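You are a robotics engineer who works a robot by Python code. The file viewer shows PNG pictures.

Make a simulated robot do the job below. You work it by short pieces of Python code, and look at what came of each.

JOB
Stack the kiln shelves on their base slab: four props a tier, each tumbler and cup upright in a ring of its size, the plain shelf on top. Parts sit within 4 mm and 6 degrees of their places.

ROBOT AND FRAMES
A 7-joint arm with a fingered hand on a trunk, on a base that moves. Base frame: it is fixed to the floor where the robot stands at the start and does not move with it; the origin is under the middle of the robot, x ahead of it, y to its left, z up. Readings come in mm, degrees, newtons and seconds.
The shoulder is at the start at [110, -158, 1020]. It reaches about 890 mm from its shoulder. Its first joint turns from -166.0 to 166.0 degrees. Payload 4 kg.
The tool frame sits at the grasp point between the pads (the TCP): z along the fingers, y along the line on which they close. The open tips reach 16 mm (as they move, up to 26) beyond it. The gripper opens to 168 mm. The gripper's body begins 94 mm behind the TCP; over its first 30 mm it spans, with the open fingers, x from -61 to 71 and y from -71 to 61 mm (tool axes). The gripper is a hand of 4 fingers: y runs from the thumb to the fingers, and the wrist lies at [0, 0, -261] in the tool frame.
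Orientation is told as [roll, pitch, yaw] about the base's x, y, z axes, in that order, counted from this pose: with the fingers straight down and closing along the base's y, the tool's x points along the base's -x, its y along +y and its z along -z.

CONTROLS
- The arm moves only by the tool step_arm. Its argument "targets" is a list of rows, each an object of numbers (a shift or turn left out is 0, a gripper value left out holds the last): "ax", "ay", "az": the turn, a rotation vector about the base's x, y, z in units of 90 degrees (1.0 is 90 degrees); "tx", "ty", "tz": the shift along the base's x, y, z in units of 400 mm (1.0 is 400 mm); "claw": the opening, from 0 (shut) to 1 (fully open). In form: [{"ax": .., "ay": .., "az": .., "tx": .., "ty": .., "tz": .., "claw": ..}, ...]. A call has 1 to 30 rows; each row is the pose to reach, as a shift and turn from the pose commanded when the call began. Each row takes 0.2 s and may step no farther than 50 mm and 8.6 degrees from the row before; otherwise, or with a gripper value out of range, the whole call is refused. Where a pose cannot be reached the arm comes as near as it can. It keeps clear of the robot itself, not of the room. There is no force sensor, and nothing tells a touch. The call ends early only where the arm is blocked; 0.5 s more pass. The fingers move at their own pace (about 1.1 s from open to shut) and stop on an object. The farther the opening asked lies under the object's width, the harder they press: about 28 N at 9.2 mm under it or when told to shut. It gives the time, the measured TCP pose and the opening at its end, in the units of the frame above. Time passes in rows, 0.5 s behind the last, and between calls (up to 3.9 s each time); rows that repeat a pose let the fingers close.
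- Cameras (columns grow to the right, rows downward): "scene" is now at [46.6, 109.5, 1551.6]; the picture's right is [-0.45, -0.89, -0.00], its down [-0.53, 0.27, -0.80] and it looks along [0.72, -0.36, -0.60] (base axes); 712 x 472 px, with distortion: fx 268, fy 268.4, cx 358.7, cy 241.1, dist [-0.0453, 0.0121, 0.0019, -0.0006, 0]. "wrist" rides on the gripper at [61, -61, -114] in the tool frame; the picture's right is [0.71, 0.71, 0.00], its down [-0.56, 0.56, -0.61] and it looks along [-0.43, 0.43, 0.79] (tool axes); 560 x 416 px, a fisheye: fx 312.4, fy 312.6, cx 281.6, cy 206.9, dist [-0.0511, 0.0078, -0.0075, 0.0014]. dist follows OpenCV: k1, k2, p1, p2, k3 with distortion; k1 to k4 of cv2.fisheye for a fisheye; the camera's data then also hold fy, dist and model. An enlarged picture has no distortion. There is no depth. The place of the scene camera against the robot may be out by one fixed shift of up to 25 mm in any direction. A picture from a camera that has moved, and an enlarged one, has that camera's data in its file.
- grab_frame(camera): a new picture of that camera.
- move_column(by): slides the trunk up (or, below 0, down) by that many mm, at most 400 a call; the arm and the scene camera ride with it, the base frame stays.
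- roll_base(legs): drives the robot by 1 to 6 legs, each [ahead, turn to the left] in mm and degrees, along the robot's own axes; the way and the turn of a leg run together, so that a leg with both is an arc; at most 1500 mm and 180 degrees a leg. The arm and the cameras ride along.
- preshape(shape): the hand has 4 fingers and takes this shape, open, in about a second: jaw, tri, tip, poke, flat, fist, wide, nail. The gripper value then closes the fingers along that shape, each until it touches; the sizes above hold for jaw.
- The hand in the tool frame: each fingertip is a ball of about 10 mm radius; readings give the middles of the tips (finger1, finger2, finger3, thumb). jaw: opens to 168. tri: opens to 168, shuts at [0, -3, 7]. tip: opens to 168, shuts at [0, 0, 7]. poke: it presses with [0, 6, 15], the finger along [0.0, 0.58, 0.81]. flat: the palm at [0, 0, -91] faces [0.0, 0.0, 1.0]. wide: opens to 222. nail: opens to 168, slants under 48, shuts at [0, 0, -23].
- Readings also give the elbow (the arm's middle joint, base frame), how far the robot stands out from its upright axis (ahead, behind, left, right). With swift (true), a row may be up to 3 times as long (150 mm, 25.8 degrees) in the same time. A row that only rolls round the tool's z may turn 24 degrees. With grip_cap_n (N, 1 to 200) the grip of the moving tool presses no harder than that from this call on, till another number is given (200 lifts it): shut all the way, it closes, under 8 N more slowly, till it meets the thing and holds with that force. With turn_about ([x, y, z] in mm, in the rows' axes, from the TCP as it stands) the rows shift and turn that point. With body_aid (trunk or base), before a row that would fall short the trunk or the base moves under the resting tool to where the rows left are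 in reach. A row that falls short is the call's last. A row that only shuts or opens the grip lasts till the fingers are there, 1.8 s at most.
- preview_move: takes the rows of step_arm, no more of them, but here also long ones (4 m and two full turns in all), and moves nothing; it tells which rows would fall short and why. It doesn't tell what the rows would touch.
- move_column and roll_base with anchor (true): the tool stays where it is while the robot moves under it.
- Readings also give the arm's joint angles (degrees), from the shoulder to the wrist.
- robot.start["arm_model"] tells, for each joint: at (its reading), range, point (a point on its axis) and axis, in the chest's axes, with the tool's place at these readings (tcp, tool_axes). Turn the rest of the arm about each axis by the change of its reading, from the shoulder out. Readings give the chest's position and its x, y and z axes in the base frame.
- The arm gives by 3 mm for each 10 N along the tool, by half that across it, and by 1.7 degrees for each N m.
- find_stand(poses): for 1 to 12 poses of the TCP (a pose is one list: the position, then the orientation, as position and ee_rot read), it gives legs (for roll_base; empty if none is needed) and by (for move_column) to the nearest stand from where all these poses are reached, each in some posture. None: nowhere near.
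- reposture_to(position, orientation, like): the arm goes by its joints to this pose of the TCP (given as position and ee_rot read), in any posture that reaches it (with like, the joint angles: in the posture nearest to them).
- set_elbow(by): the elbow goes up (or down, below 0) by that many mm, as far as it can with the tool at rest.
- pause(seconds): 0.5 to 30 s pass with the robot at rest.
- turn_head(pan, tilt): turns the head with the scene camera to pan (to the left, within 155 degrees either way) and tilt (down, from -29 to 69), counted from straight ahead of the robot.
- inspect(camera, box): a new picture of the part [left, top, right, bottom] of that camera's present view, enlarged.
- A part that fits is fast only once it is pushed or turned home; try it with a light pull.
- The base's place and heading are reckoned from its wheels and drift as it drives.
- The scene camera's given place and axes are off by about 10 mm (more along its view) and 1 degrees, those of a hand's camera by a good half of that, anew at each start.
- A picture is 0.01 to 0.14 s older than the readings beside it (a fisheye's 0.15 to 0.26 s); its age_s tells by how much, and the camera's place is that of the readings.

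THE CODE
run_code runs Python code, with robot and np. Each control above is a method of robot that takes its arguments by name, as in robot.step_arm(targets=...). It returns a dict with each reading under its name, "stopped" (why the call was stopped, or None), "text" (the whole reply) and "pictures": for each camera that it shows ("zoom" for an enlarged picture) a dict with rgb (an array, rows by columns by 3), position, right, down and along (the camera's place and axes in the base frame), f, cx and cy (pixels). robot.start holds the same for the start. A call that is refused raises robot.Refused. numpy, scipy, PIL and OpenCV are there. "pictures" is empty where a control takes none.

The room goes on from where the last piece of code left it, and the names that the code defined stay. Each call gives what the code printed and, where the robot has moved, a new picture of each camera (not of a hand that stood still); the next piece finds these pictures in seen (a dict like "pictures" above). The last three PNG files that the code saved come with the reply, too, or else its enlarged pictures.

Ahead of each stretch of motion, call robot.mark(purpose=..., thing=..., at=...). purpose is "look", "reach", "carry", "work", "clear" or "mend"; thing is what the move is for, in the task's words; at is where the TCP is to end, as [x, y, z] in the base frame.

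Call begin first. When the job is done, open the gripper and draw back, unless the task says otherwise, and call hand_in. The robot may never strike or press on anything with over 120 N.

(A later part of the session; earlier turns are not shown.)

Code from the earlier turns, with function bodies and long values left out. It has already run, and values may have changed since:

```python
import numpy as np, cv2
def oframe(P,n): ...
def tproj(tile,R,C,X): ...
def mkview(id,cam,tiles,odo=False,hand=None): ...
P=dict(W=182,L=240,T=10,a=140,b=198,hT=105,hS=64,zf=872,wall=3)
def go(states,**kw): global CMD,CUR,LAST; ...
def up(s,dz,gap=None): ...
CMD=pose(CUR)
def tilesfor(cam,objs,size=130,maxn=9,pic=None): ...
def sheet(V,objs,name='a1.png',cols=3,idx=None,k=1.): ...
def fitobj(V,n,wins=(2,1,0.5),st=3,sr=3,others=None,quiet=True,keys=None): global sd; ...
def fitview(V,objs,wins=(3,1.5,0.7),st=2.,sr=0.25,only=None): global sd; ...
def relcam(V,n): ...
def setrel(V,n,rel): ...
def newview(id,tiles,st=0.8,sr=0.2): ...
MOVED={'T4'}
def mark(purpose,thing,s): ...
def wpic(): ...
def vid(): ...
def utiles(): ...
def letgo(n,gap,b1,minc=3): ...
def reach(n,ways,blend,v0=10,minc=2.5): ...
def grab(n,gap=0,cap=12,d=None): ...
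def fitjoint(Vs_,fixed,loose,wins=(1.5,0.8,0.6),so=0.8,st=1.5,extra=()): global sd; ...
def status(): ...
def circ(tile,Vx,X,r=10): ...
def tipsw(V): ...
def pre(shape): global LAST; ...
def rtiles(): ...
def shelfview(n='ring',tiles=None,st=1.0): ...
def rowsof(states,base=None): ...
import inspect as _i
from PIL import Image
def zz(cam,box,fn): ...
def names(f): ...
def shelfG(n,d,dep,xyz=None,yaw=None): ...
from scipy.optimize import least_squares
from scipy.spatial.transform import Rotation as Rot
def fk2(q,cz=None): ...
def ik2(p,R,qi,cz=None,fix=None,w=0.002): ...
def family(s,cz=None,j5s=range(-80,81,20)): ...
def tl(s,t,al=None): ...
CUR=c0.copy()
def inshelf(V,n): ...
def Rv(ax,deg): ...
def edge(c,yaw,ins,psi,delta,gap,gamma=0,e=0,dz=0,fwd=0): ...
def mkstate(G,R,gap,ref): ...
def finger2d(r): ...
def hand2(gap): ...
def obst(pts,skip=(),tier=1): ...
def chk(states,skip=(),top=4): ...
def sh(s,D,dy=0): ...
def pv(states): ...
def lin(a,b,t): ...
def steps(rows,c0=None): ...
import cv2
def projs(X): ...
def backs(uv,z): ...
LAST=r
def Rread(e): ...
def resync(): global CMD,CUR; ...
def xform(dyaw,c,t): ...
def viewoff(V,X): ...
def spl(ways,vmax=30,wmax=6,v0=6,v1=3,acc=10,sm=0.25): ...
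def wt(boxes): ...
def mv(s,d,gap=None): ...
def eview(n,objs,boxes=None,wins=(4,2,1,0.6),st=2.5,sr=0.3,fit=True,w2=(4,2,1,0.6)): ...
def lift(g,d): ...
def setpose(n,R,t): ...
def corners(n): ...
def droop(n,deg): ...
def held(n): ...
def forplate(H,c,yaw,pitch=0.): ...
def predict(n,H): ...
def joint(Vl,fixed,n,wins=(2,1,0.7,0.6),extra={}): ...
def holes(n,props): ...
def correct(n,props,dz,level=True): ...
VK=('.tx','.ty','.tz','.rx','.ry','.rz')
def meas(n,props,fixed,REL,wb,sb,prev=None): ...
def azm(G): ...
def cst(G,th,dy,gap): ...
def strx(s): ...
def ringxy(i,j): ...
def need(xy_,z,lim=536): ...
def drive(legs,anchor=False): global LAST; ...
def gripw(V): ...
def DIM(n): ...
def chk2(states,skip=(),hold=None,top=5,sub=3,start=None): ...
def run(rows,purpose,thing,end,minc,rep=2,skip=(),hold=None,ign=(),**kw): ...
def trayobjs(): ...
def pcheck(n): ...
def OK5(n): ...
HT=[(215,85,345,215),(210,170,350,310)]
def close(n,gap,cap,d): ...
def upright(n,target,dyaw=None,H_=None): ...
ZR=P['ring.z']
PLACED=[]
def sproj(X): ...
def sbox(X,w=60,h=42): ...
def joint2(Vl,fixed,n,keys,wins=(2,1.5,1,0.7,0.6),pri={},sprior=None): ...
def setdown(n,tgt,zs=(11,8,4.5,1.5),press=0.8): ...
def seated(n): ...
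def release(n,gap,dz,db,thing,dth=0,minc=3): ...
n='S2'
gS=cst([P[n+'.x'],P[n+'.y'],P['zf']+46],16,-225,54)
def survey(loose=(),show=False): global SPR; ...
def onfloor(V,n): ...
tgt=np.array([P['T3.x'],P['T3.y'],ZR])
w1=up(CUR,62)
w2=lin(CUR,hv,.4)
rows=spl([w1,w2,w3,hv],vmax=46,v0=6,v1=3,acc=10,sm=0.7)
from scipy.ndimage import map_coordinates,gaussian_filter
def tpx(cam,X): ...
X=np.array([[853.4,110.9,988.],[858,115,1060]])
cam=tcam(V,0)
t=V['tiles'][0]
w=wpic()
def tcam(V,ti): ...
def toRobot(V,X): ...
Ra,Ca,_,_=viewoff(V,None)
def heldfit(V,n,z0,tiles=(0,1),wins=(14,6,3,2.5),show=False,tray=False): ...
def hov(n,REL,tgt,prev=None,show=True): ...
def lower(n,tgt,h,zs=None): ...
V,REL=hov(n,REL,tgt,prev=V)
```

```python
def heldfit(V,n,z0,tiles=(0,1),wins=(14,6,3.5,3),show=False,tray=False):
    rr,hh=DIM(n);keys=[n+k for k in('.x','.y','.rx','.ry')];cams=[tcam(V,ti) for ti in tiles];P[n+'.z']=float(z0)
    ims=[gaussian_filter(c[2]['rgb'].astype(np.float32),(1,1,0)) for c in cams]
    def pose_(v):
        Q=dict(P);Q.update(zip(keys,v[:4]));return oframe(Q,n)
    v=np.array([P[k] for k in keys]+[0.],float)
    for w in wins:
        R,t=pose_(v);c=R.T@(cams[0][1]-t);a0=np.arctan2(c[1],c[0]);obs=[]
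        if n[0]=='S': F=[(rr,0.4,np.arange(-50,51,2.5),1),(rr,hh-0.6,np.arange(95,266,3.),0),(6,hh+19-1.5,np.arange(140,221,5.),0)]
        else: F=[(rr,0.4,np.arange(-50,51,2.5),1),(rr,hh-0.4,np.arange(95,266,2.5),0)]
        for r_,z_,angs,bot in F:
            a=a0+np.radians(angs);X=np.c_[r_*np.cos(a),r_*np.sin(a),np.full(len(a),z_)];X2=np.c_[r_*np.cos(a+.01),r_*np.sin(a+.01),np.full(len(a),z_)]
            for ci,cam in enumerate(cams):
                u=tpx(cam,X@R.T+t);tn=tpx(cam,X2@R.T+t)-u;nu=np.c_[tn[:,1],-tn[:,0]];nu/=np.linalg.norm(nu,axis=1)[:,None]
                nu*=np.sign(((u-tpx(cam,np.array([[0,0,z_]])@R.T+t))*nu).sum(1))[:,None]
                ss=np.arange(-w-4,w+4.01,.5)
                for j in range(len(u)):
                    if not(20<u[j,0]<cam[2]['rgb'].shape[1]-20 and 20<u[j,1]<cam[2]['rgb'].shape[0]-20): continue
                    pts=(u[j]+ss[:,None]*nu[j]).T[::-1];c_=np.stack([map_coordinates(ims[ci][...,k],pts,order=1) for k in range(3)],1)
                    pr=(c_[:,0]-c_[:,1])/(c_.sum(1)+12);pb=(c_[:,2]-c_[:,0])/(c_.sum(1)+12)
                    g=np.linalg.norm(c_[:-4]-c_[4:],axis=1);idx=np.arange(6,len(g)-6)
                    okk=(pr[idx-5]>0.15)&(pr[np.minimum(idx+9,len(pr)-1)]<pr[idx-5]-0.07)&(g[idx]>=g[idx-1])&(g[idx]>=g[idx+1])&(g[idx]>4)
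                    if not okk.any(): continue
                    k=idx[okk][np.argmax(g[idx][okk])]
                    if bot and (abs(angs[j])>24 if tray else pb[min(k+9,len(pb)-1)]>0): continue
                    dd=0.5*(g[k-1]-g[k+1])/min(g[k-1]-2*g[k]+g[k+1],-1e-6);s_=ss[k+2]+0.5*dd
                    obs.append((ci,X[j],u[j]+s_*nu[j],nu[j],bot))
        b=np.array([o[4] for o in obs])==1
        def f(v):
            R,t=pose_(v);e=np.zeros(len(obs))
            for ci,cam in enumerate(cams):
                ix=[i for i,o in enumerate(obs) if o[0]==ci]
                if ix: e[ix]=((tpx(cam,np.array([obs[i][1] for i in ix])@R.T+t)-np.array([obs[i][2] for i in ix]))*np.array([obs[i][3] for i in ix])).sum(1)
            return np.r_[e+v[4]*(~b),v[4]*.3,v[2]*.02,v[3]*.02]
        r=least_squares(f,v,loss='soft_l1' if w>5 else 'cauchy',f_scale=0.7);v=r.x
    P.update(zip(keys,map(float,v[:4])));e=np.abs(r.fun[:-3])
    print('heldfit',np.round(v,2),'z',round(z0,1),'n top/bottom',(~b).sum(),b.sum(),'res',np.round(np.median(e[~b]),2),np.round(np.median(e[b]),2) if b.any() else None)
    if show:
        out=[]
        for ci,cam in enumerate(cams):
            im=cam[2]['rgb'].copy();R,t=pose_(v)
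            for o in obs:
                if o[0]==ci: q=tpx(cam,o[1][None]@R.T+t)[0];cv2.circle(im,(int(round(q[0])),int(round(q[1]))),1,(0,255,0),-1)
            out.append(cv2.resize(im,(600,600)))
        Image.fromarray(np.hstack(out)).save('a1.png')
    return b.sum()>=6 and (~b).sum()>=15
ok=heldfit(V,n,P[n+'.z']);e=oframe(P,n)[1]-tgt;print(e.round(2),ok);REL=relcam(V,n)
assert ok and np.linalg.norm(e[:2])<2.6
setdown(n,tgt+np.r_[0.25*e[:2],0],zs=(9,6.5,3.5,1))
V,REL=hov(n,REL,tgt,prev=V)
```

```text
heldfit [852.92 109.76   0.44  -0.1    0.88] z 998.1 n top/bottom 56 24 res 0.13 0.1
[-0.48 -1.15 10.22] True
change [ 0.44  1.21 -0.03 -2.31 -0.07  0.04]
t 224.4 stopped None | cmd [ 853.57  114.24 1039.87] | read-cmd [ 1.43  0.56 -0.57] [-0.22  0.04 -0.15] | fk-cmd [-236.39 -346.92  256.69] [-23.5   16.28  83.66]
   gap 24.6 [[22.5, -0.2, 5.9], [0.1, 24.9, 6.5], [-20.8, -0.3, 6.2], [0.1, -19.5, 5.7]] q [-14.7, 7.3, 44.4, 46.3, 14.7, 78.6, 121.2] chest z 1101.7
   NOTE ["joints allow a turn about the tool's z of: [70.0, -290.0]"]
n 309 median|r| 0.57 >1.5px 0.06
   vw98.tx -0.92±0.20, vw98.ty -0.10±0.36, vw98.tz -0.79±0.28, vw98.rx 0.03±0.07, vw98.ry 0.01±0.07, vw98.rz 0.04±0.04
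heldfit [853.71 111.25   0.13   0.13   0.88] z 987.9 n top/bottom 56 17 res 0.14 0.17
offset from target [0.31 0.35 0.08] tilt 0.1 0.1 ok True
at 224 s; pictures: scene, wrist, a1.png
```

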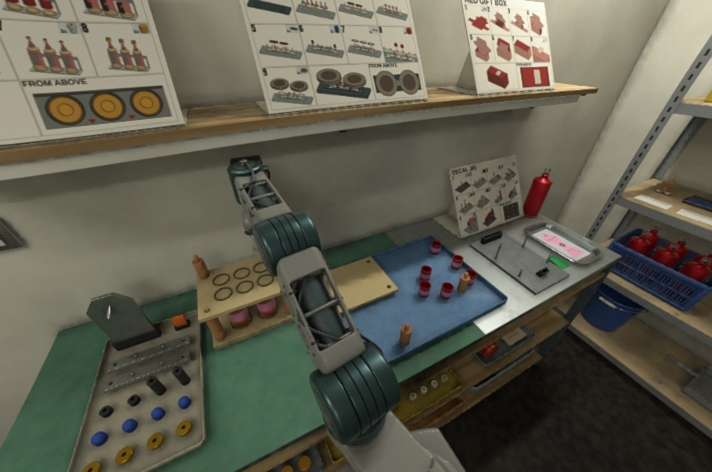

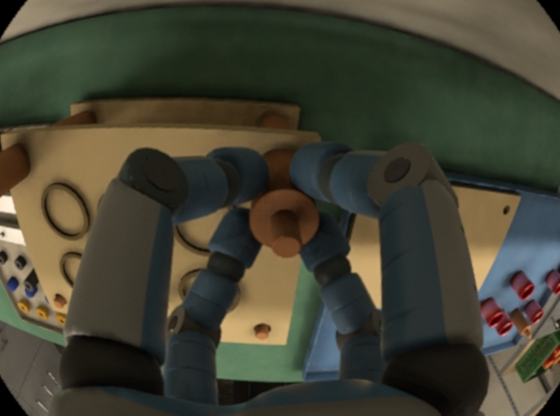

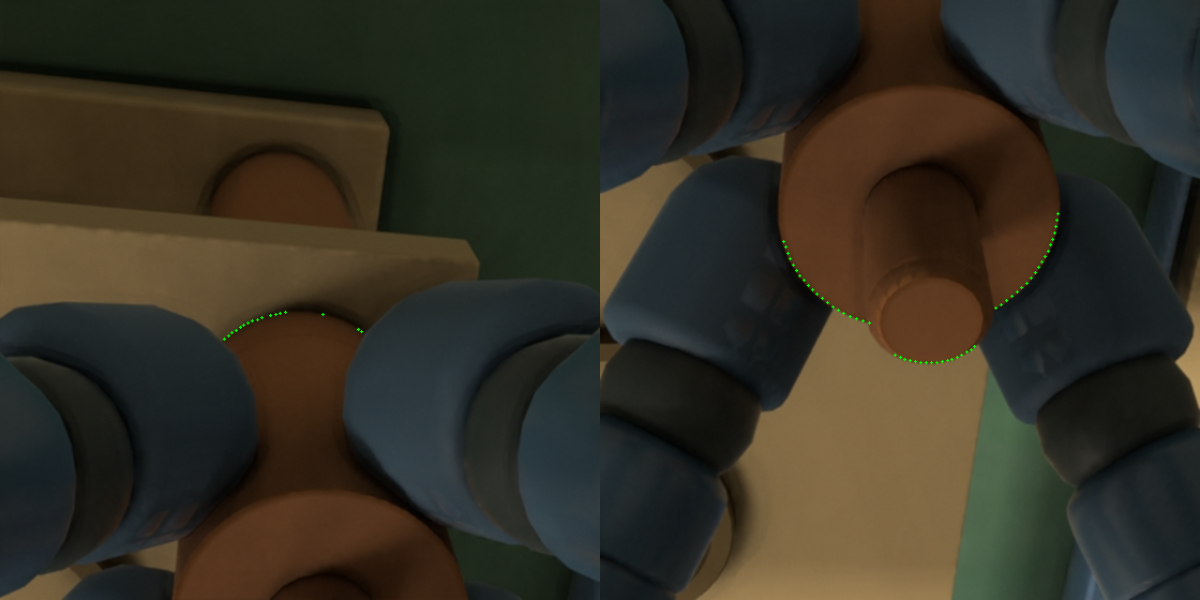

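```python
release(n,64,20,52,'short prop',dth=6)
def ringt(i,j): return np.r_[ringxy(i,j),ZR]
def plancup(n,tgt,th,fing,hg=32,gap=60,near=-225):
    dy=(P['ring.yaw']+fing-azm(tgt));dy=near+((dy-near+45)%90-45)
    g=cst([P[n+'.x'],P[n+'.y'],P['zf']+hg],th,dy,gap);pl=cst(tgt+[0,0,hg],th,dy,gap)
    sv=(P[n+'.x'],P[n+'.y'])
    print('dyaw',round(dy),'pick',chk2([g],start=up(g,50),top=4),round(strx(up(g,55))),'| place',chk2([pl],start=up(pl,30),top=4),round(strx(up(pl,16))))
    return g
n='C2';tgt=ringt(1,1)
gS=plancup(n,tgt,11,0)
w1=lin(CUR,gS,.25);w1[:3]=[740,-20,1040];w2=lin(CUR,gS,.8);w2[:3]=[675,-420,975]
rows=spl([w1,w2,up(gS,45),gS],vmax=47,v0=14,v1=3,acc=11,sm=0.7)
run(rows,'reach','cup',gS,6,rep=1)
V,d=pcheck(n)
```

```text
[('S2', (-2.7, 2)), ('ring', (28.7, 0)), ('lamp', (33.2, 3)), ('T3', (36.9, 0)), ('U3', (57.9, 0))] (np.float64(19.71356555894914), np.float64(2.1000000000000103)) every row is in reach
Traceback (most recent call last):
  File "code150", line 1, in <module>
    release(n,64,20,52,'short prop',dth=6)
    ~~~~~~~^^^^^^^^^^^^^^^^^^^^^^^^^^^^^^^
  File "code142", line 8, in release
    c=chk2(rows,start=s);print(c,steps(rows),pv(rows));assert c[0][1][0]>=minc
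                                                              ^^^^^^^^^^^^^^^^
AssertionError
at 224 s; pictures: scene, wrist
```

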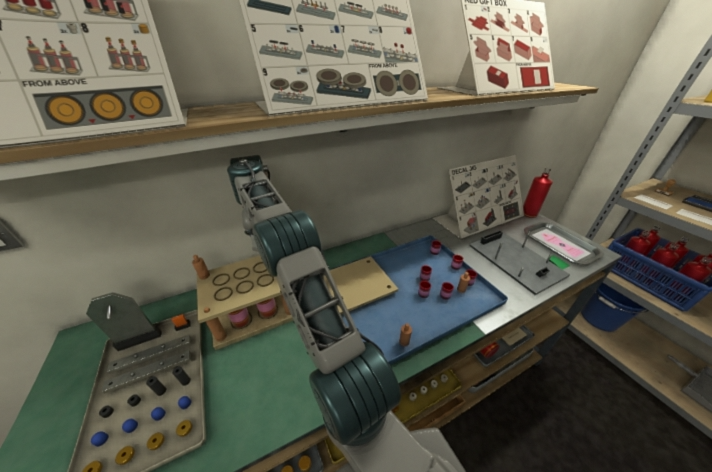

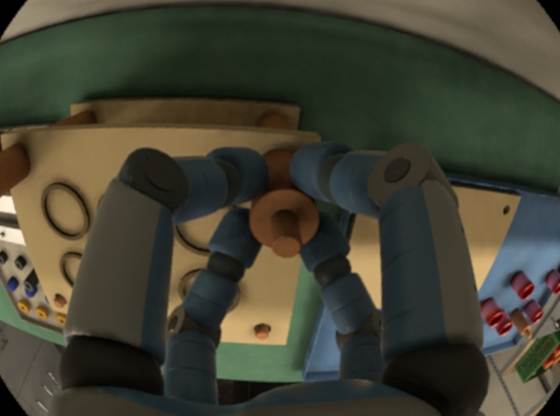

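```python
def release(n,gap,dz,db,thing,dth=0,minc=3,dirn=None):
    seated(n);s=CUR.copy();s[6]=gap
    a=np.radians((s[5]+45-s[3]+45)%90-45+s[3] if dirn is None else dirn);u=np.array([np.cos(a),np.sin(a),0])
    e=mv(s,np.array([0,0,dz])-db*u);e[4]+=dth
    rows=np.array([s]+[lin(s,e,t) for t in (.15,.5,.85,1)])
    c=chk2(rows,start=s);print(c,np.round(steps(rows),1),pv(rows));assert c[0][1][0]>=minc
    mark('clear',thing,e);return go(rows)
release(n,68,24,52,'short prop',dth=6)
def ringt(i,j): return np.r_[ringxy(i,j),ZR]
def plancup(n,tgt,th,fing,hg=32,gap=60,near=-225):
    dy=(P['ring.yaw']+fing-azm(tgt));dy=near+((dy-near+45)%90-45)
    g=cst([P[n+'.x'],P[n+'.y'],P['zf']+hg],th,dy,gap);pl=cst(tgt+[0,0,hg],th,dy,gap)
    print('dyaw',round(dy),'pick',chk2([g],start=up(g,50),top=4),round(strx(up(g,55))),'| place',chk2([pl],start=up(pl,30),top=4),round(strx(up(pl,16))))
    return g
n='C2';tgt=ringt(1,1)
gS=plancup(n,tgt,11,0)
w1=lin(CUR,gS,.25);w1[:3]=[740,-20,1040];w2=lin(CUR,gS,.8);w2[:3]=[675,-420,975]
rows=spl([w1,w2,up(gS,45),gS],vmax=47,v0=14,v1=3,acc=11,sm=0.7)
run(rows,'reach','cup',gS,6,rep=1)
V,d=pcheck(n)
```

```text
[('S2', (5.2, 2)), ('ring', (28.4, 0)), ('lamp', (29.7, 4)), ('T3', (38.1, 0)), ('U3', (57.5, 0))] [20.2  2.1] every row is in reach
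t 226.7 stopped None | cmd [ 801.54  105.92 1063.7 ] | read-cmd [ 1.76  0.48 -0.6 ] [-0.01 -0.12 -0.05] | fk-cmd [-214.15 -284.39  214.81] [-31.95  15.44  83.18]
   gap 68.4 [[43.8, 0.9, 7.0], [-0.2, 44.3, 7.0], [-44.4, 0.2, 5.1], [0.5, -43.8, 7.9]] q [-19.5, 14.2, 21.7, 79.3, 7.9, 62.4, 126.3] chest z 1101.7
   NOTE ["joints allow a turn about the tool's z of: [50.0, -300.0]"]
dyaw -199 pick [('C2', (10.4, 0)), ('floor', (15.1, 0)), ('C3', (17.0, 0)), ('C1', (30.6, 0))] 526 | place [('ring', (15.1, 0)), ('S4', (17.1, 0)), ('T4', (34.5, 0)), ('lamp', (37.1, 0))] 521
18 [46.7  2.5] [('C2', (10.4, 16)), ('S2', (14.8, 0)), ('floor', (15.1, 17)), ('C3', (17.0, 17)), ('C1', (30.6, 17))] every row is in reach stretch 520
t 230.7 stopped None | cmd [ 672.22 -517.76  894.35] | read-cmd [ 1.38  1.06 -0.95] [ 0.18  0.04 -0.35] | fk-cmd [-415.72  -80.09  291.58] [-5.55 26.12 86.57]
   gap 61.3 [[39.2, -0.7, 6.5], [0.5, 40.2, 6.4], [-40.5, 0.5, 6.1], [-0.2, -39.4, 6.3]] q [32.6, 20.3, 57.9, 51.4, -1.7, 59.7, 106.2] chest z 1101.7
   NOTE ["joints allow a turn about the tool's z of: [60.0, -280.0]"]
n 233 median|r| 0.79 >1.5px 0.32
   vw99.tx -1.16±0.32, vw99.ty 0.12±0.21, vw99.tz 1.28±0.24, vw99.rx -0.06±0.08, vw99.ry -0.15±0.12, vw99.rz 0.51±0.03
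n 67 median|r| 1.3 >1.5px 0.45
   C2.x 673.15±0.11, C2.y -518.73±0.07
object-map [-0.01 -0.02] object-fingers [-1.2  -0.31] grip height 29.9
at 231 s; pictures: scene, wrist, a1.png
```

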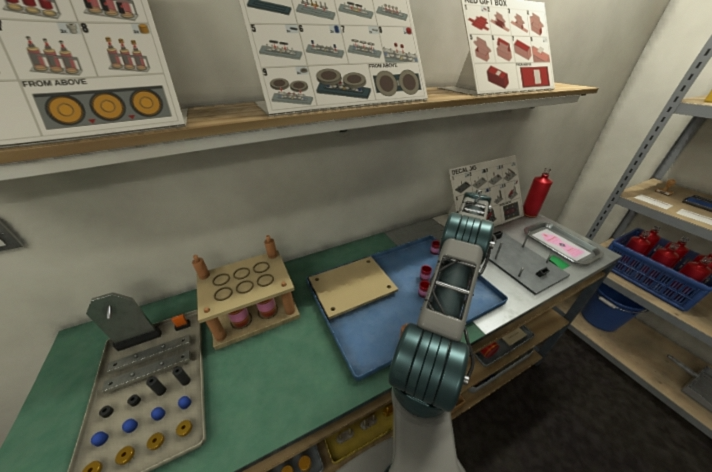

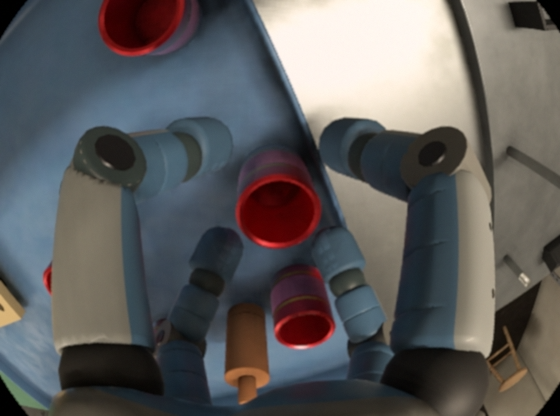

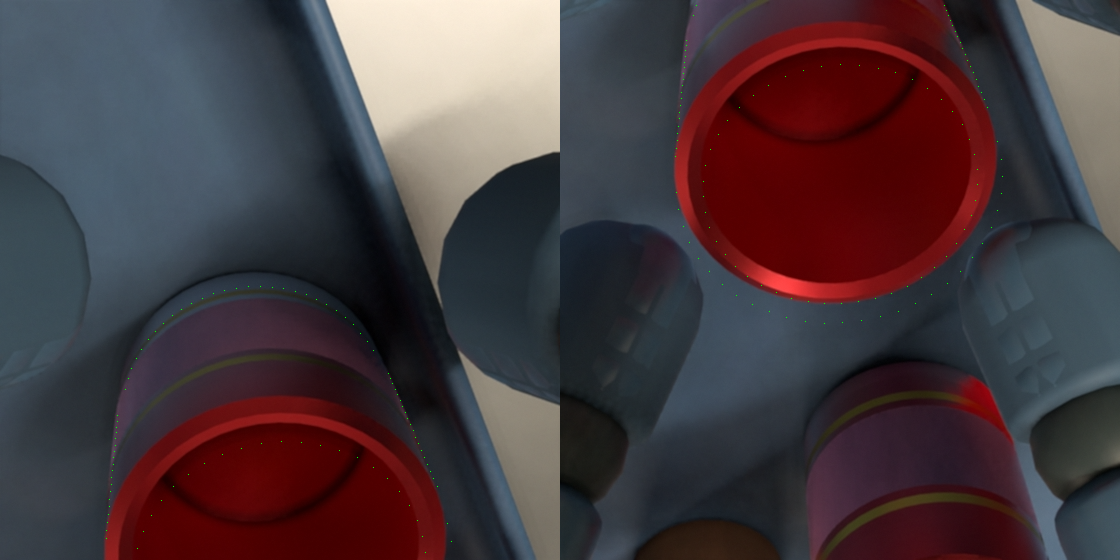

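```python
for k in VK: P[V['id']+k]=0.
oth=[o for o in trayobjs() if o!=n]
fitview(V,oth,wins=(5,3,1.5,0.7),st=1.5,sr=0.2)
fitobj(V,n,wins=(5,3,1.5,0.6),keys=[n+'.x',n+'.y'])
print(np.array([P[n+'.x'],P[n+'.y']])-gripw(V)[:2],gripw(V)[2]-P['zf'],[round(P[m+'.x'],1) for m in oth])
sheet(V,[n]+oth,'a1.png',cols=3)
```

```text
n 362 median|r| 0.37 >1.5px 0.06
   vw99.tx 0.18±0.22, vw99.ty -0.63±0.09, vw99.tz 4.20±0.15, vw99.rx 0.22±0.03, vw99.ry 0.48±0.07, vw99.rz 0.49±0.03
n 94 median|r| 0.6 >1.5px 0.26
   C2.x 673.61±0.06, C2.y -518.79±0.05
[-2.08  0.39] 32.787094534846005 [np.float64(733.2), np.float64(481.3), np.float64(571.3), np.float64(778.4), np.float64(589.4), np.float64(671.7), np.float64(609.2), np.float64(573.3)]
at 231 s; pictures: a1.png
```

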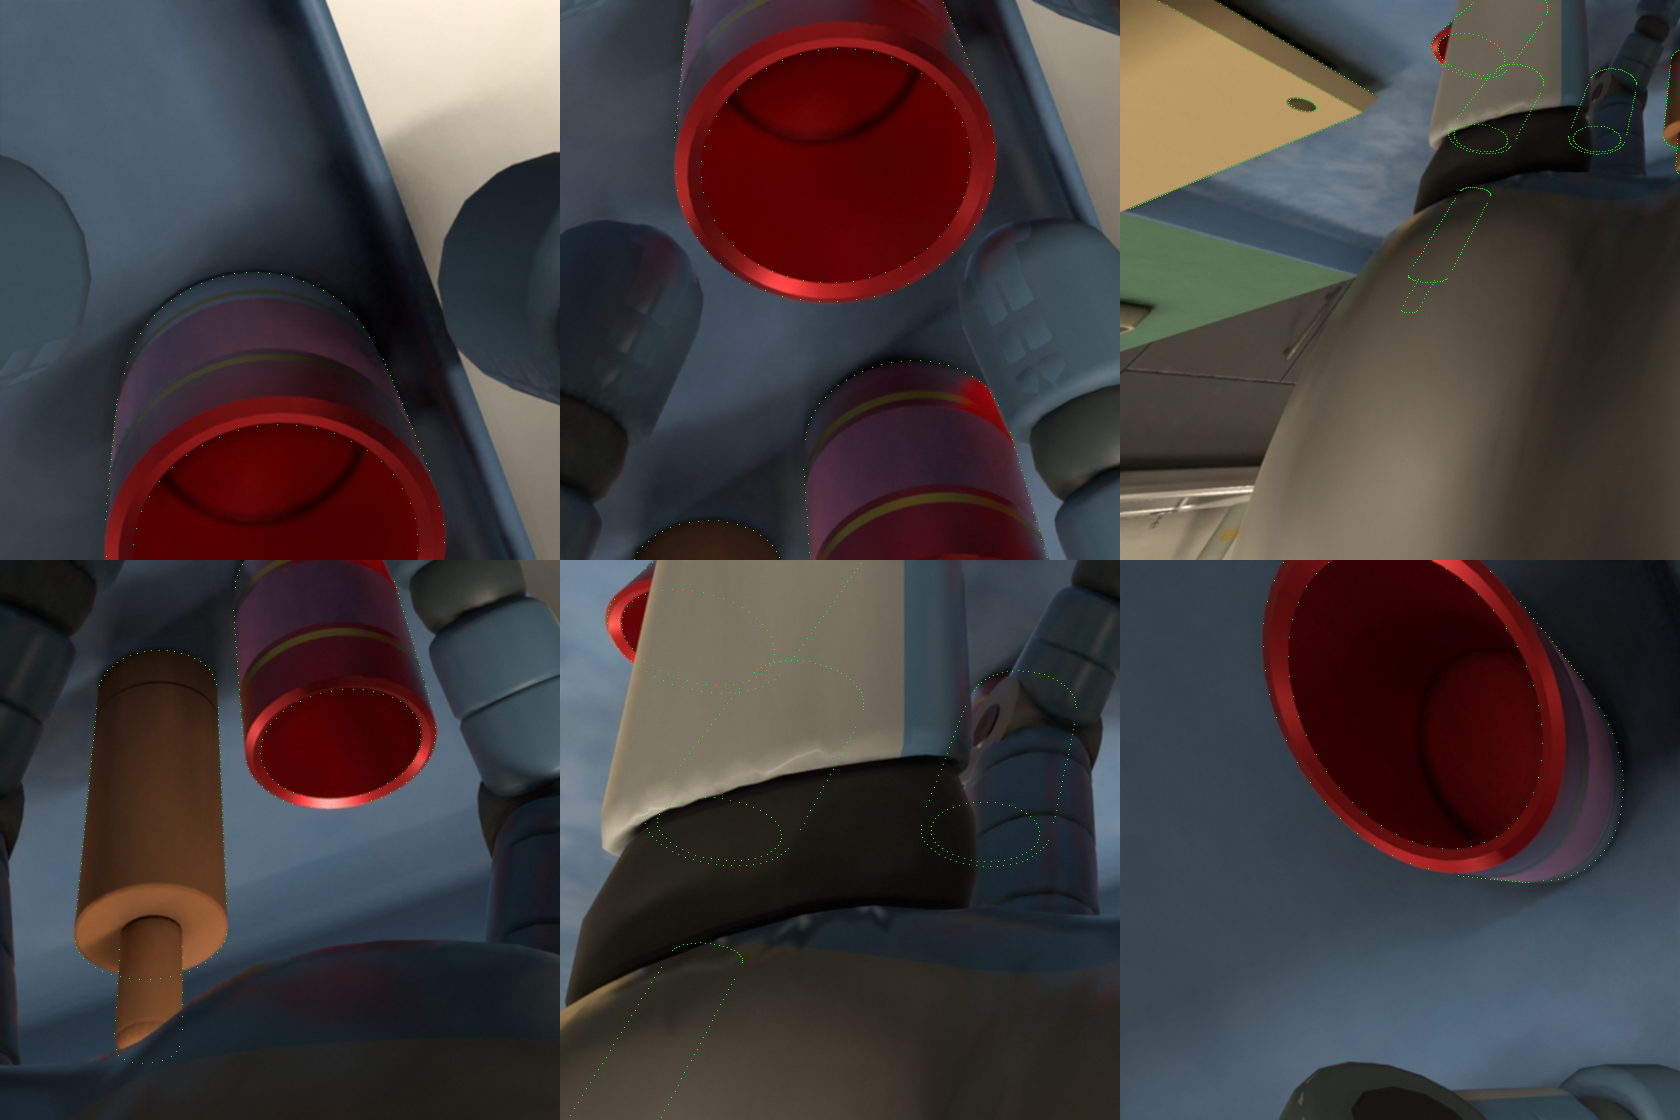

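```python
def wallprof(V,n,ti,rad_,zs,angs):
    cam=tcam(V,ti);R,t=oframe(P,n);c=R.T@(cam[1]-t);a=np.arctan2(c[1],c[0])+np.radians(angs)
    im=gaussian_filter(cam[2]['rgb'].astype(np.float32),(.7,.7,0));out=[]
    for z in zs:
        u=tpx(cam,np.c_[rad_*np.cos(a),rad_*np.sin(a),np.full(len(a),z)]@R.T+t)
        out.append([map_coordinates(im[...,k],u.T[::-1],order=1,mode='nearest').mean() for k in range(3)])
    return np.array(out)
zs=np.arange(-3,47,.25);pr=wallprof(V,n,0,19.17,zs,np.arange(-20,21,2.))
y=pr[:,1]-pr[:,2]
from scipy.signal import find_peaks
print('stripes',zs[find_peaks(y,prominence=4)[0]],y[find_peaks(y,prominence=4)[0]])
for rad_ in (15,16,16.5):
    zs2=np.arange(-6,14,.25);pr=wallprof(V,n,1,rad_,zs2,180+np.arange(-50,51,2.));print(rad_,zs2[np.argmin(pr[:,0])],pr[:,0].min().round(1))
print(P['wall'])
```

```text
stripes [10.75 34.25] [ 9.39 18.28]
15 9.5 52.8
16 7.25 53.8
16.5 6.25 54.5
3.34405593779528
at 231 s; pictures: none, as the robot has not moved
```

```python
def cupfit(V,n,z0,tiles=(0,1),wins=(16,7,3.5,3),show=True):
    keys=[n+k for k in('.x','.y','.rx','.ry')];cams=[tcam(V,ti) for ti in tiles];P[n+'.z']=float(z0)
    ims=[gaussian_filter(c[2]['rgb'].astype(np.float32),(1,1,0)) for c in cams]
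    def pose_(v):
        Q=dict(P);Q.update(zip(keys,v[:4]));return oframe(Q,n)
    v=np.array([P[k] for k in keys]+[0.,0.],float)
    for it,w in enumerate(wins):
        R,t=pose_(v);c=R.T@(cams[0][1]-t);a0=np.arctan2(c[1],c[0]);obs=[]
        F=[(19.17,45.0,np.arange(100,261,3.),0),(15.83,45.7,np.arange(0,360,4.),1)]
        if it>0: F+=[(19.17,10.9,np.arange(-30,31,2.),2),(15.83,7.6,np.arange(125,236,3.),3)]
        for r_,z_,angs,kind in F:
            a=a0+np.radians(angs);X=np.c_[r_*np.cos(a),r_*np.sin(a),np.full(len(a),z_)];X2=np.c_[r_*np.cos(a+.01),r_*np.sin(a+.01),np.full(len(a),z_)]
            vis=np.ones(len(a),bool)
            if kind==3:
                q=X+(c-X)*((45.7-z_)/(c[2]-z_));vis=np.hypot(q[:,0],q[:,1])<14.3
            for ci,cam in enumerate(cams):
                u=tpx(cam,X@R.T+t);tn=tpx(cam,X2@R.T+t)-u;nu=np.c_[tn[:,1],-tn[:,0]];nu/=np.linalg.norm(nu,axis=1)[:,None]
                nu*=np.sign(((u-tpx(cam,np.array([[0,0,z_]])@R.T+t))*nu).sum(1))[:,None]
                ww=w if kind<2 or it>1 else 12;ss=np.arange(-ww-4,ww+4.01,.5)
                for j in np.where(vis)[0]:
                    if not(20<u[j,0]<cam[2]['rgb'].shape[1]-20 and 20<u[j,1]<cam[2]['rgb'].shape[0]-20): continue
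                    pts=(u[j]+ss[:,None]*nu[j]).T[::-1];c_=np.stack([map_coordinates(ims[ci][...,k],pts,order=1) for k in range(3)],1)
                    pr=(c_[:,0]-c_[:,1])/(c_.sum(1)+12);pb=(c_[:,2]-c_[:,0])/(c_.sum(1)+12);idx=np.arange(8,len(ss)-8)
                    if kind<2:
                        g=np.zeros(len(ss));g[2:-2]=np.linalg.norm(c_[:-4]-c_[4:],axis=1) if kind==0 else (c_[4:].sum(1)-c_[:-4].sum(1))
                        okk=(pr[idx-7]>0.2)&((pr[idx+7]<pr[idx-7]-0.12) if kind==0 else (pr[idx-7]>0.45)&(pr[idx+7]>0.15))&(g[idx]>5)
                    else:
                        y=(c_[:,1]-c_[:,2]) if kind==2 else -c_[:,0];g=np.zeros(len(ss));g[8:-8]=y[8:-8]-0.5*(y[:-16]+y[16:])
                        okk=(g[idx]>3)&((pb[idx]<0.02) if kind==2 else pr[idx]>0.45)
                    okk&=(g[idx]>=g[idx-1])&(g[idx]>=g[idx+1])
                    if not okk.any(): continue
                    k=idx[okk][np.argmax(g[idx][okk])];dd=0.5*(g[k-1]-g[k+1])/min(g[k-1]-2*g[k]+g[k+1],-1e-6)
                    obs.append((ci,X[j],u[j]+(ss[k]+0.5*dd)*nu[j],nu[j],kind))
        kd=np.array([o[4] for o in obs])
        def f(v):
            R,t=pose_(v);e=np.zeros(len(obs))
            for ci,cam in enumerate(cams):
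                ix=[i for i,o in enumerate(obs) if o[0]==ci]
                if ix: e[ix]=((tpx(cam,np.array([obs[i][1] for i in ix])@R.T+t)-np.array([obs[i][2] for i in ix]))*np.array([obs[i][3] for i in ix])).sum(1)
            return np.r_[e+v[4]*(kd==0)+v[5]*(kd==1),v[4]*.3,v[5]*.3,(v[2:4]-v00[2:4])*(1 if it==0 else .05)]
        v00=v.copy();r=least_squares(f,v,loss='soft_l1' if w>5 else 'cauchy',f_scale=0.7);v=r.x
    P.update(zip(keys,map(float,v[:4])));e=r.fun[:-4]
    print('cupfit',np.round(v,2),'z',round(z0,1),'n',[int((kd==k).sum()) for k in range(4)],'res',[round(float(np.median(np.abs(e[kd==k]))),2) if (kd==k).any() else None for k in range(4)])
    if show:
        out=[]
        for ci,cam in enumerate(cams):
            im=cam[2]['rgb'].copy();R,t=pose_(v)
            for o in obs:
                if o[0]==ci: q=tpx(cam,o[1][None]@R.T+t)[0];cv2.circle(im,(int(round(q[0])),int(round(q[1]))),1,(0,255,0),-1)
            out.append(cv2.resize(im,(600,600)))
        Image.fromarray(np.hstack(out)).save('a1.png')
    return (kd<2).sum()>=60 and (kd>=2).sum()>=8
P.setdefault(n+'.rx',0.);P.setdefault(n+'.ry',0.)
sv={k:P.get(k) for k in OK5(n)};cupfit(V,n,P['zf']);P[n+'.rx']=P[n+'.ry']=0.;P[n+'.x'],P[n+'.y']=sv[n+'.x'],sv[n+'.y']
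def anyfit(V,n,z0,tray=False,show=True): return cupfit(V,n,z0,show=show) if n[0]=='C' else heldfit(V,n,z0,show=show,tray=tray)
def close(n,gap,cap,d):
    s=CUR.copy();rows=[]
    if np.linalg.norm(d)>1.2: s[:2]+=0.8*d;rows.append(s.copy())
    s[6]=gap;rows.append(s)
    go(rows,grip_cap_n=cap)
    MOVED.add(n);P.setdefault(n+'.z',P['zf']);P.setdefault(n+'.rx',0.);P.setdefault(n+'.ry',0.)
    objs=trayobjs()
    V=newview(vid(),wt(HT)+tilesfor('wrist',objs,140,4,pic=wpic()),st=1.5,sr=0.2)
    fitview(V,objs,wins=(5,3,1.5,0.7),st=1.5,sr=0.2)
    ok=anyfit(V,n,P['zf']+0.2,True);tl_=np.radians(np.hypot(P[n+'.rx'],P[n+'.ry']))
    if tl_>0.02: ok=anyfit(V,n,P['zf']+DIM(n)[0]*tl_,True)
    print('grip point - object',(gripw(V)-oframe(P,n)[1]).round(1),'ok',ok)
    return V,relcam(V,n)
def hov(n,REL,tgt,prev=None,show=True):
    fixed=['ring','T1','T2','T3','T4']+PLACED
    V=newview(vid(),wt(HT)+tilesfor('wrist',['ring']+PLACED,130,6,pic=wpic()),st=1.5,sr=0.2)
    if prev is not None:
        for k in VK: P[V['id']+k]=P[prev['id']+k]
    setrel(V,n,REL);fitview(V,fixed,wins=(4,2,1,0.6),st=2,sr=0.2);setrel(V,n,REL)
    ok=anyfit(V,n,P[n+'.z'],show=show)
    R,t=oframe(P,n);print('offset from target',(t-tgt).round(2),'tilt',round(P[n+'.rx'],1),round(P[n+'.ry'],1),'ok',ok)
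    return V,relcam(V,n)
V,REL=close(n,31,12,np.array([-1.7,0.]))
```

```text
cupfit [ 673.61 -518.6     0.35    0.31    0.79    0.39] z 855.5 n [54, 132, 31, 74] res [0.53, 0.16, 0.18, 0.96]
t 232.1 stopped None | cmd [ 670.86 -517.76  894.35] | read-cmd [ 1.84  1.56 -0.35] [ 0.09 -0.   -0.35] | fk-cmd [-413.84  -79.09  291.03] [-5.62 25.94 86.62]
   gap 36.4 [[25.0, 0.4, 5.9], [-0.7, 24.5, 5.8], [-27.1, -0.3, 6.7], [0.7, -25.6, 5.8]] q [32.4, 20.6, 57.6, 52.0, -1.7, 59.4, 106.1] chest z 1101.7
   NOTE ["joints allow a turn about the tool's z of: [60.0, -280.0]"]
n 313 median|r| 0.4 >1.5px 0.09
   vw100.tx 0.41±0.22, vw100.ty 0.10±0.09, vw100.tz -2.02±0.16, vw100.rx 0.14±0.03, vw100.ry 0.28±0.07, vw100.rz 0.05±0.03
cupfit [ 673.48 -517.71   -0.43   -1.2     1.83    1.08] z 855.7 n [54, 127, 26, 70] res [0.56, 0.14, 0.36, 0.5]
cupfit [ 673.58 -517.73   -0.41   -1.17    1.51    0.81] z 855.9 n [54, 127, 26, 70] res [0.53, 0.14, 0.1, 0.55]
grip point - object [ 0.3 -1.  28.7] ok True
at 232 s; pictures: scene, wrist, a1.png
```

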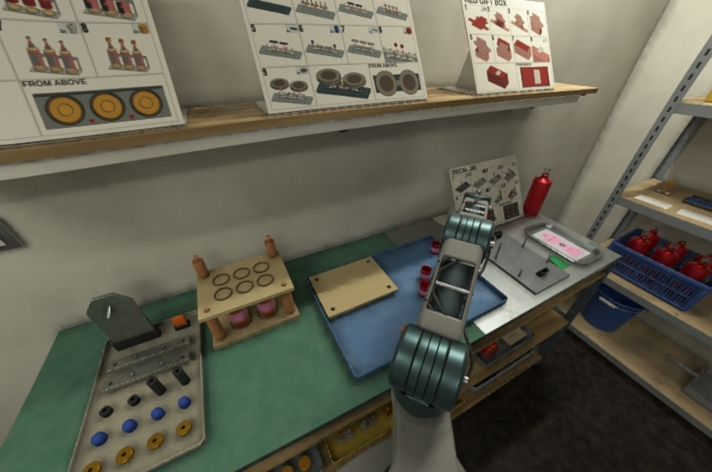

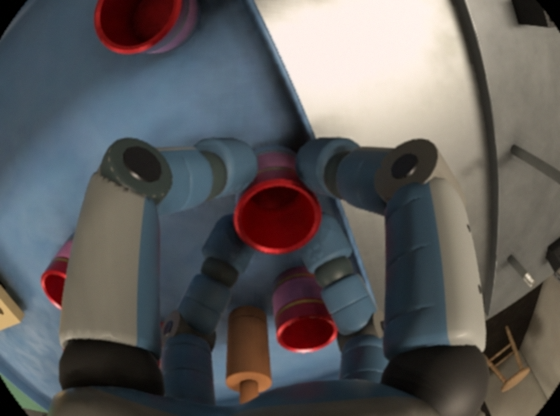

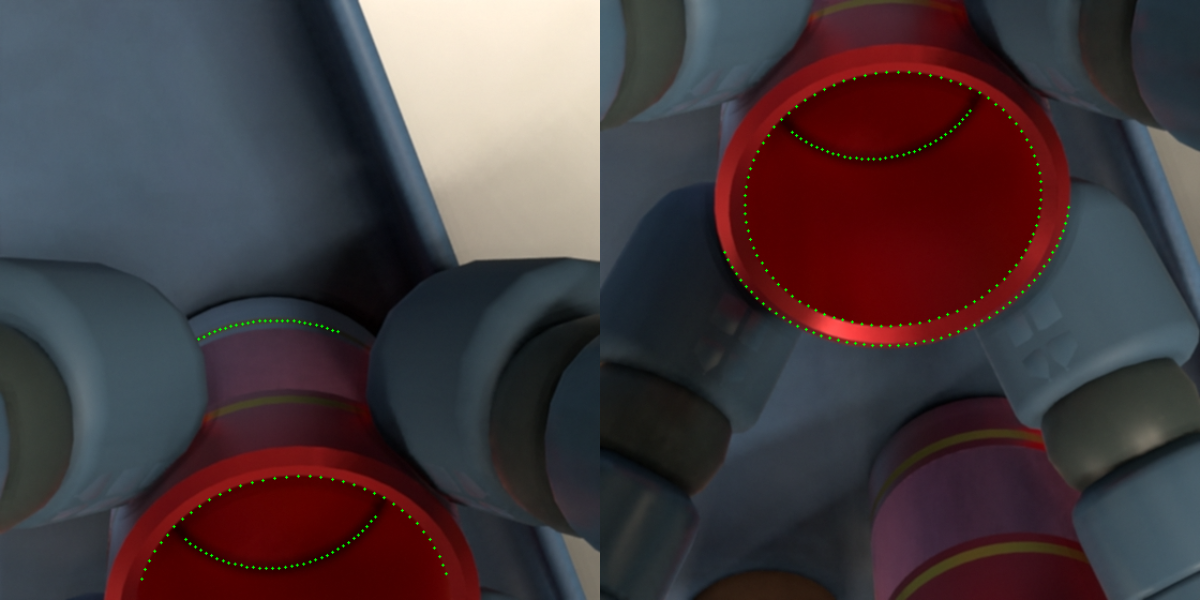

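```python
def carry2(n,tgt,mids,h=10,lift=62,dyaw=None,minc=4,thing='cup'):
    H_=held(n);hv=upright(n,tgt+[0,0,h],dyaw);ws=[up(CUR,lift)]
    for t,p in mids:
        w=lin(CUR,hv,t);w[:3]=p(hv) if callable(p) else p;ws.append(w)
    rows=spl(ws+[hv],vmax=46,v0=6,v1=3,acc=10,sm=0.7)
    run(rows,'carry',thing,up(hv,-h),minc,hold=(n,H_),ign=('~floor',),rep=2)
carry2(n,tgt,[(.35,[690,-250,1000]),(.65,[725,50,1042]),(.92,lambda hv:hv[:3]+[-22,-38,9])])
V,REL=hov(n,REL,tgt)
```

```text
23 [45.5  4.4] [('~ring', (10.0, 22)), ('~T2', (15.6, 16)), ('S4', (18.1, 22)), ('floor', (21.0, 0)), ('C3', (21.1, 0))] every row is in reach stretch 524
t 237.6 stopped None | cmd [ 804.1   267.44 1036.34] | read-cmd [ 1.1   2.76 -0.74] [ 0.13 -0.08 -0.01] | fk-cmd [-154.15 -413.09  256.04] [-30.76  11.7   82.7 ]
   gap 36.1 [[25.0, 0.4, 5.9], [-0.7, 24.5, 5.8], [-26.0, -0.4, 5.2], [-0.2, -25.0, 5.9]] q [-23.3, 4.1, 41.3, 52.1, 1.6, 76.5, 106.9] chest z 1101.1
   NOTE ["joints allow a turn about the tool's z of: [60.0, -280.0]"]
n 242 median|r| 0.46 >1.5px 0.15
   vw101.tx -0.36±0.17, vw101.ty 0.87±0.15, vw101.tz -1.52±0.22, vw101.rx -0.01±0.06, vw101.ry 0.09±0.07, vw101.rz -0.13±0.03
cupfit [805.63 270.08  -0.13  -0.48   1.87   1.12] z 998.8 n [52, 127, 27, 72] res [0.62, 0.1, 0.48, 0.22]
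offset from target [ 1.09  0.73 10.95] tilt -0.1 -0.5 ok True
at 238 s; pictures: scene, wrist, a1.png
```

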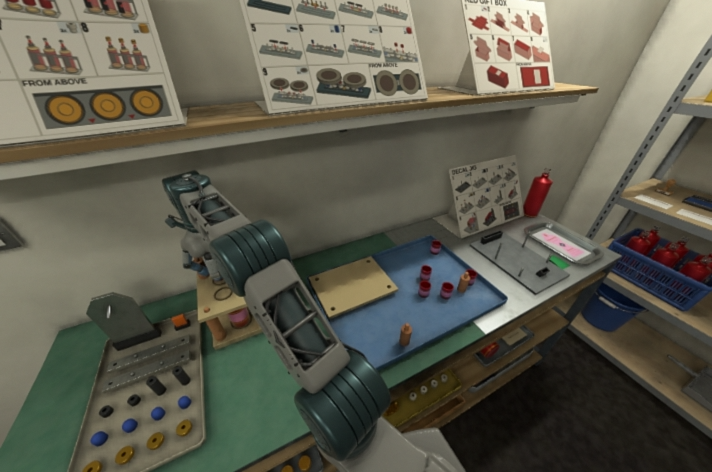

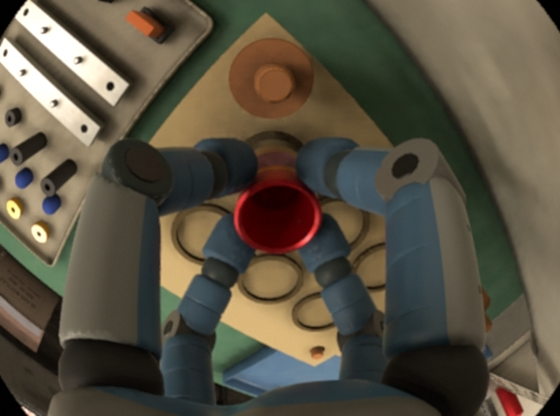

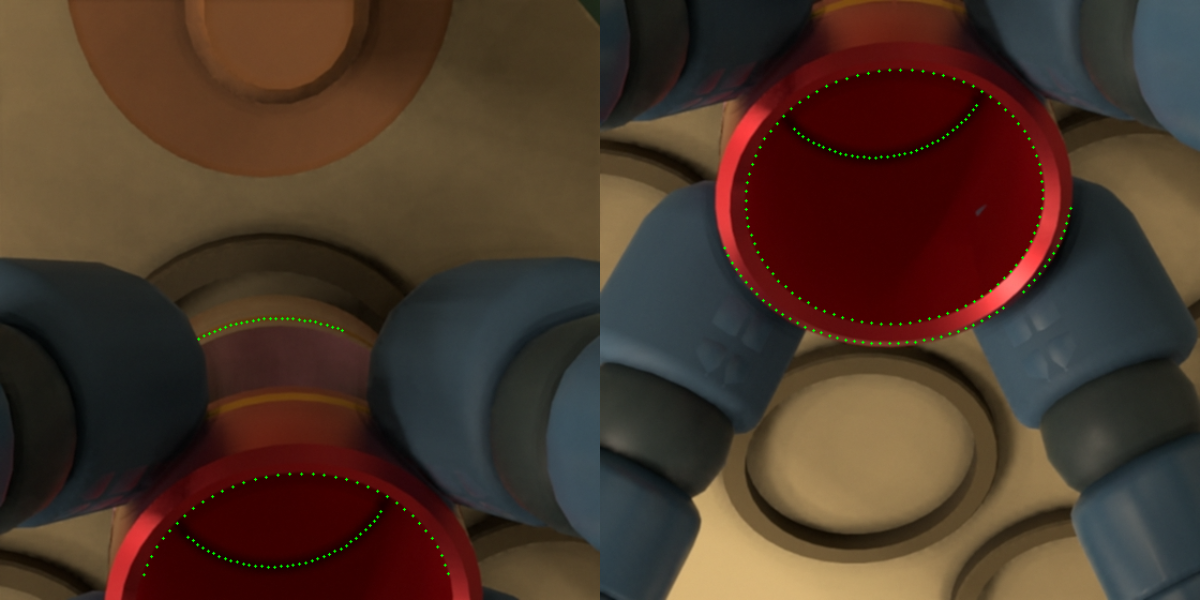

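```python
def rc(): return np.array(LAST['position'])-CMD[0]
def lower(n,tgt,h,settle=np.array([1.1,0.9])):
    lag=np.r_[(rc()[:2]-settle)*0.6,0]
    s=upright(n,tgt+lag,0.);z=P[n+'.z']-tgt[2]
    print('change',(up(s,z)-CUR).round(2)[:6])
    return go([up(s,(z+h)/2),up(s,h),up(s,h)])
def finish(n,tgt,V,REL,h=6,tol=1.3,zs=(4,1.5),press=0.8):
    lower(n,tgt,h);V,REL=hov(n,REL,tgt,prev=V,show=False)
    e=oframe(P,n)[1]-tgt
    if np.linalg.norm(e[:2])>tol+0.7: print('off, stopped');return V,REL,False
    zs=[z for z in zs if z<e[2]-0.5]
    if np.linalg.norm(e[:2])>0.7: zs=[e[2]-0.3]+zs
    setdown(n,tgt+np.r_[0.15*e[:2],0],zs=zs,press=press);V,REL=hov(n,REL,tgt,prev=V)
    e=oframe(P,n)[1]-tgt
    return V,REL,(np.linalg.norm(e[:2])<2 and e[2]<1.8)
V,REL,ok=finish(n,tgt,V,REL);print(ok)
```

```text
change [-0.83  0.32 -0.    1.7  -0.41 -0.02]
t 238.8 stopped None | cmd [ 803.32  267.75 1031.4 ] | read-cmd [ 2.18  0.95 -0.1 ] [ 0.18 -0.16  0.02] | fk-cmd [-152.43 -416.62  257.2 ] [-30.61  11.73  82.86]
   gap 36.5 [[25.0, 0.4, 5.9], [-0.7, 24.5, 5.8], [-26.0, -0.4, 5.2], [-0.2, -25.0, 5.9]] q [-23.0, 4.2, 41.4, 52.9, -0.2, 76.0, 108.3] chest z 1101.1
   NOTE ["joints allow a turn about the tool's z of: [60.0, -280.0]"]
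n 252 median|r| 0.44 >1.5px 0.15
   vw102.tx -1.35±0.16, vw102.ty 0.96±0.13, vw102.tz -0.82±0.21, vw102.rx 0.01±0.05, vw102.ry 0.14±0.07, vw102.rz -0.05±0.03
cupfit [804.46 269.7    0.31  -0.02   1.7    1.13] z 994.0 n [52, 126, 27, 70] res [0.61, 0.13, 0.5, 0.18]
offset from target [-0.07  0.35  6.17] tilt 0.3 -0.0 ok True
change [ 0.08 -0.13  0.01 -1.64 -0.13  0.02]
t 240.1 stopped None | cmd [ 803.4   267.65 1024.44] | read-cmd [1.6  0.65 1.46] [-0.03 -0.01 -0.06] | fk-cmd [-149.32 -413.88  259.72] [-29.3   11.47  83.3 ]
   gap 36.6 [[25.0, 0.4, 5.9], [-0.7, 24.5, 5.8], [-26.0, -0.4, 5.2], [-0.2, -25.0, 5.9]] q [-23.2, 4.2, 41.8, 53.3, 1.3, 75.5, 107.0] chest z 1101.1
   NOTE ["joints allow a turn about the tool's z of: [60.0, -280.0]"]
n 258 median|r| 0.39 >1.5px 0.14
   vw103.tx -2.66±0.16, vw103.ty 0.11±0.13, vw103.tz -0.84±0.19, vw103.rx 0.08±0.05, vw103.ry 0.07±0.07, vw103.rz 0.01±0.03
cupfit [804.32 268.57  -0.04   0.15   1.98   1.35] z 988.0 n [53, 126, 26, 70] res [0.55, 0.13, 0.61, 0.17]
offset from target [-0.22 -0.78  0.17] tilt -0.0 0.1 ok True
True
at 240 s; pictures: scene, wrist, a1.png
```

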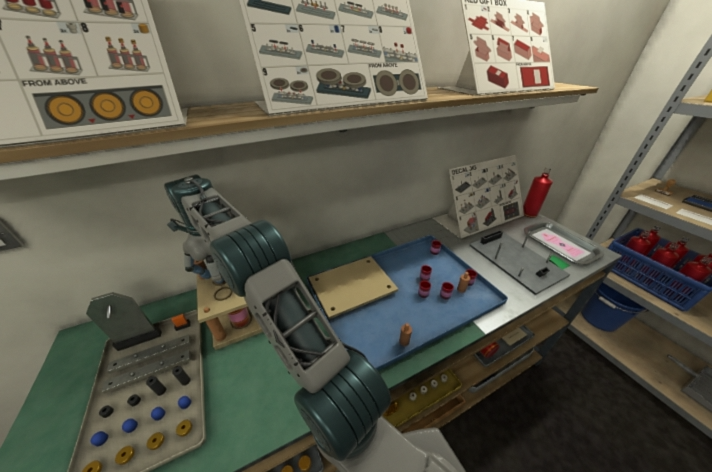

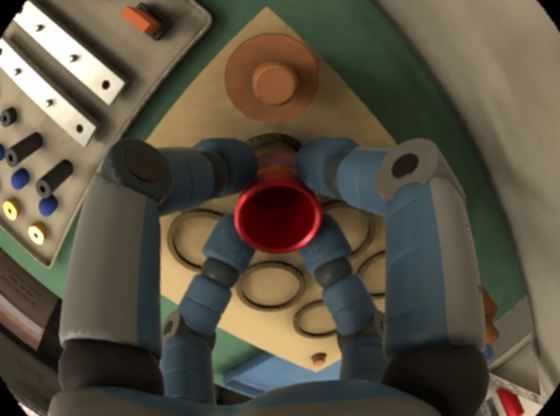

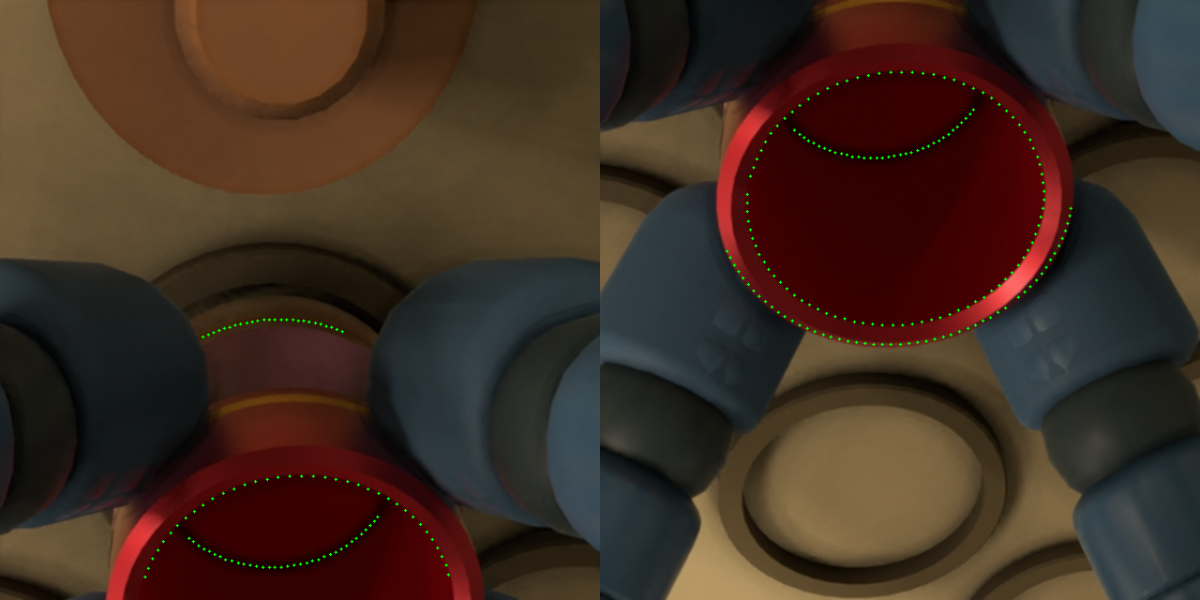

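```python
def release(n,gap,dz,db,thing,dth=0,minc=3,dirn=None,prof=((.15,0.02),(.5,.15),(.85,.55),(1,1))):
    seated(n);s=CUR.copy();s[6]=gap
    a=np.radians((s[5]+45-s[3]+45)%90-45+s[3] if dirn is None else dirn);u=np.array([np.cos(a),np.sin(a),0])
    rows=[s]
    for tz,tb in prof:
        e=mv(s,np.array([0,0,dz*tz])-db*tb*u);e[4]+=dth*tb;rows.append(e)
    rows=np.array(rows);c=chk2(rows,start=s);print(c,np.round(steps(rows),1),pv(rows));assert c[0][1][0]>=minc
    mark('clear',thing,e);return go(rows)
def pcheck(n):
    objs=trayobjs();oth=[o for o in objs if o!=n]
    V=newview(vid(),wt(HT)+tilesfor('wrist',oth,140,4,pic=wpic()),st=1.5,sr=0.2)
    fitview(V,oth,wins=(5,3,1.5,0.7),st=2,sr=0.2)
    o=np.array([P[n+'.x'],P[n+'.y']]);fitobj(V,n,wins=(5,3,1.5,0.6),keys=[n+'.x',n+'.y'])
    o2=np.array([P[n+'.x'],P[n+'.y']]);g=gripw(V);d=o2-g[:2]
    print('object-map',(o2-o).round(2),'object-fingers',d.round(2),'grip height',round(g[2]-P['zf'],1))
    sheet(V,[n],'a1.png',cols=2,idx=[0,1])
    return V,d
release(n,64,36,22,'cup',dirn=CUR[3])
n='C4';tgt=ringt(1,-1)
gS=plancup(n,tgt,6,0,hg=34,near=-200)
w1=lin(CUR,gS,.3);w1[:3]=[720,60,1050];w2=lin(CUR,gS,.85);w2[:3]=[680,-290,975]
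rows=spl([w1,w2,up(gS,45),gS],vmax=47,v0=14,v1=3,acc=11,sm=0.7)
run(rows,'reach','cup',gS,5,rep=2)
V,d=pcheck(n)
zz('scene',[175,225,305,335],'z1.png');
```

```text
[('C2', (10.9, 2)), ('ring', (13.4, 0)), ('S4', (17.1, 0)), ('lamp', (22.5, 4)), ('T4', (32.8, 0))] [15.4  0. ] every row is in reach
t 242.5 stopped None | cmd [ 782.65  260.33 1060.44] | read-cmd [ 1.65  1.07 -1.04] [-0.03 -0.01 -0.06] | fk-cmd [-164.28 -397.59  241.74] [-30.14  12.44  82.58]
   gap 62.8 [[41.1, 0.0, 5.9], [0.2, 41.6, 6.8], [-40.8, -0.1, 7.0], [0.5, -41.1, 6.9]] q [-23.6, 4.4, 35.1, 57.5, 1.7, 78.0, 106.7] chest z 1100.0
   NOTE ["joints allow a turn about the tool's z of: [60.0, -280.0]"]
dyaw -190 pick [('C5', (-3.3, 0)), ('C4', (10.9, 0)), ('floor', (20.2, 0)), ('C6', (32.1, 0))] 457 | place [('S2', (15.8, 0)), ('ring', (20.2, 0)), ('lamp', (31.6, 0)), ('C2', (32.5, 0))] 518
18 [47.1  3.7] [('C5', (-3.3, 17)), ('C4', (10.9, 17)), ('C2', (14.8, 1)), ('floor', (20.2, 17)), ('lamp', (22.7, 0))] every row is in reach stretch 505
Traceback (most recent call last):
  File "code157", line 23, in <module>
    run(rows,'reach','cup',gS,5,rep=2)
    ~~~^^^^^^^^^^^^^^^^^^^^^^^^^^^^^^^
  File "code137", line 25, in run
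    assert c[0][1][0]>=minc and st[0]<49.5 and st[1]<8.55 and pr.startswith('every'),'not run'
           ^^^^^^^^^^^^^^^^^^^^^^^^^^^^^^^^^^^^^^^^^^^^^^^^^^^^^^^^^^^^^^^^^^^^^^^^^
AssertionError: not run
at 242 s; pictures: scene, wrist
```

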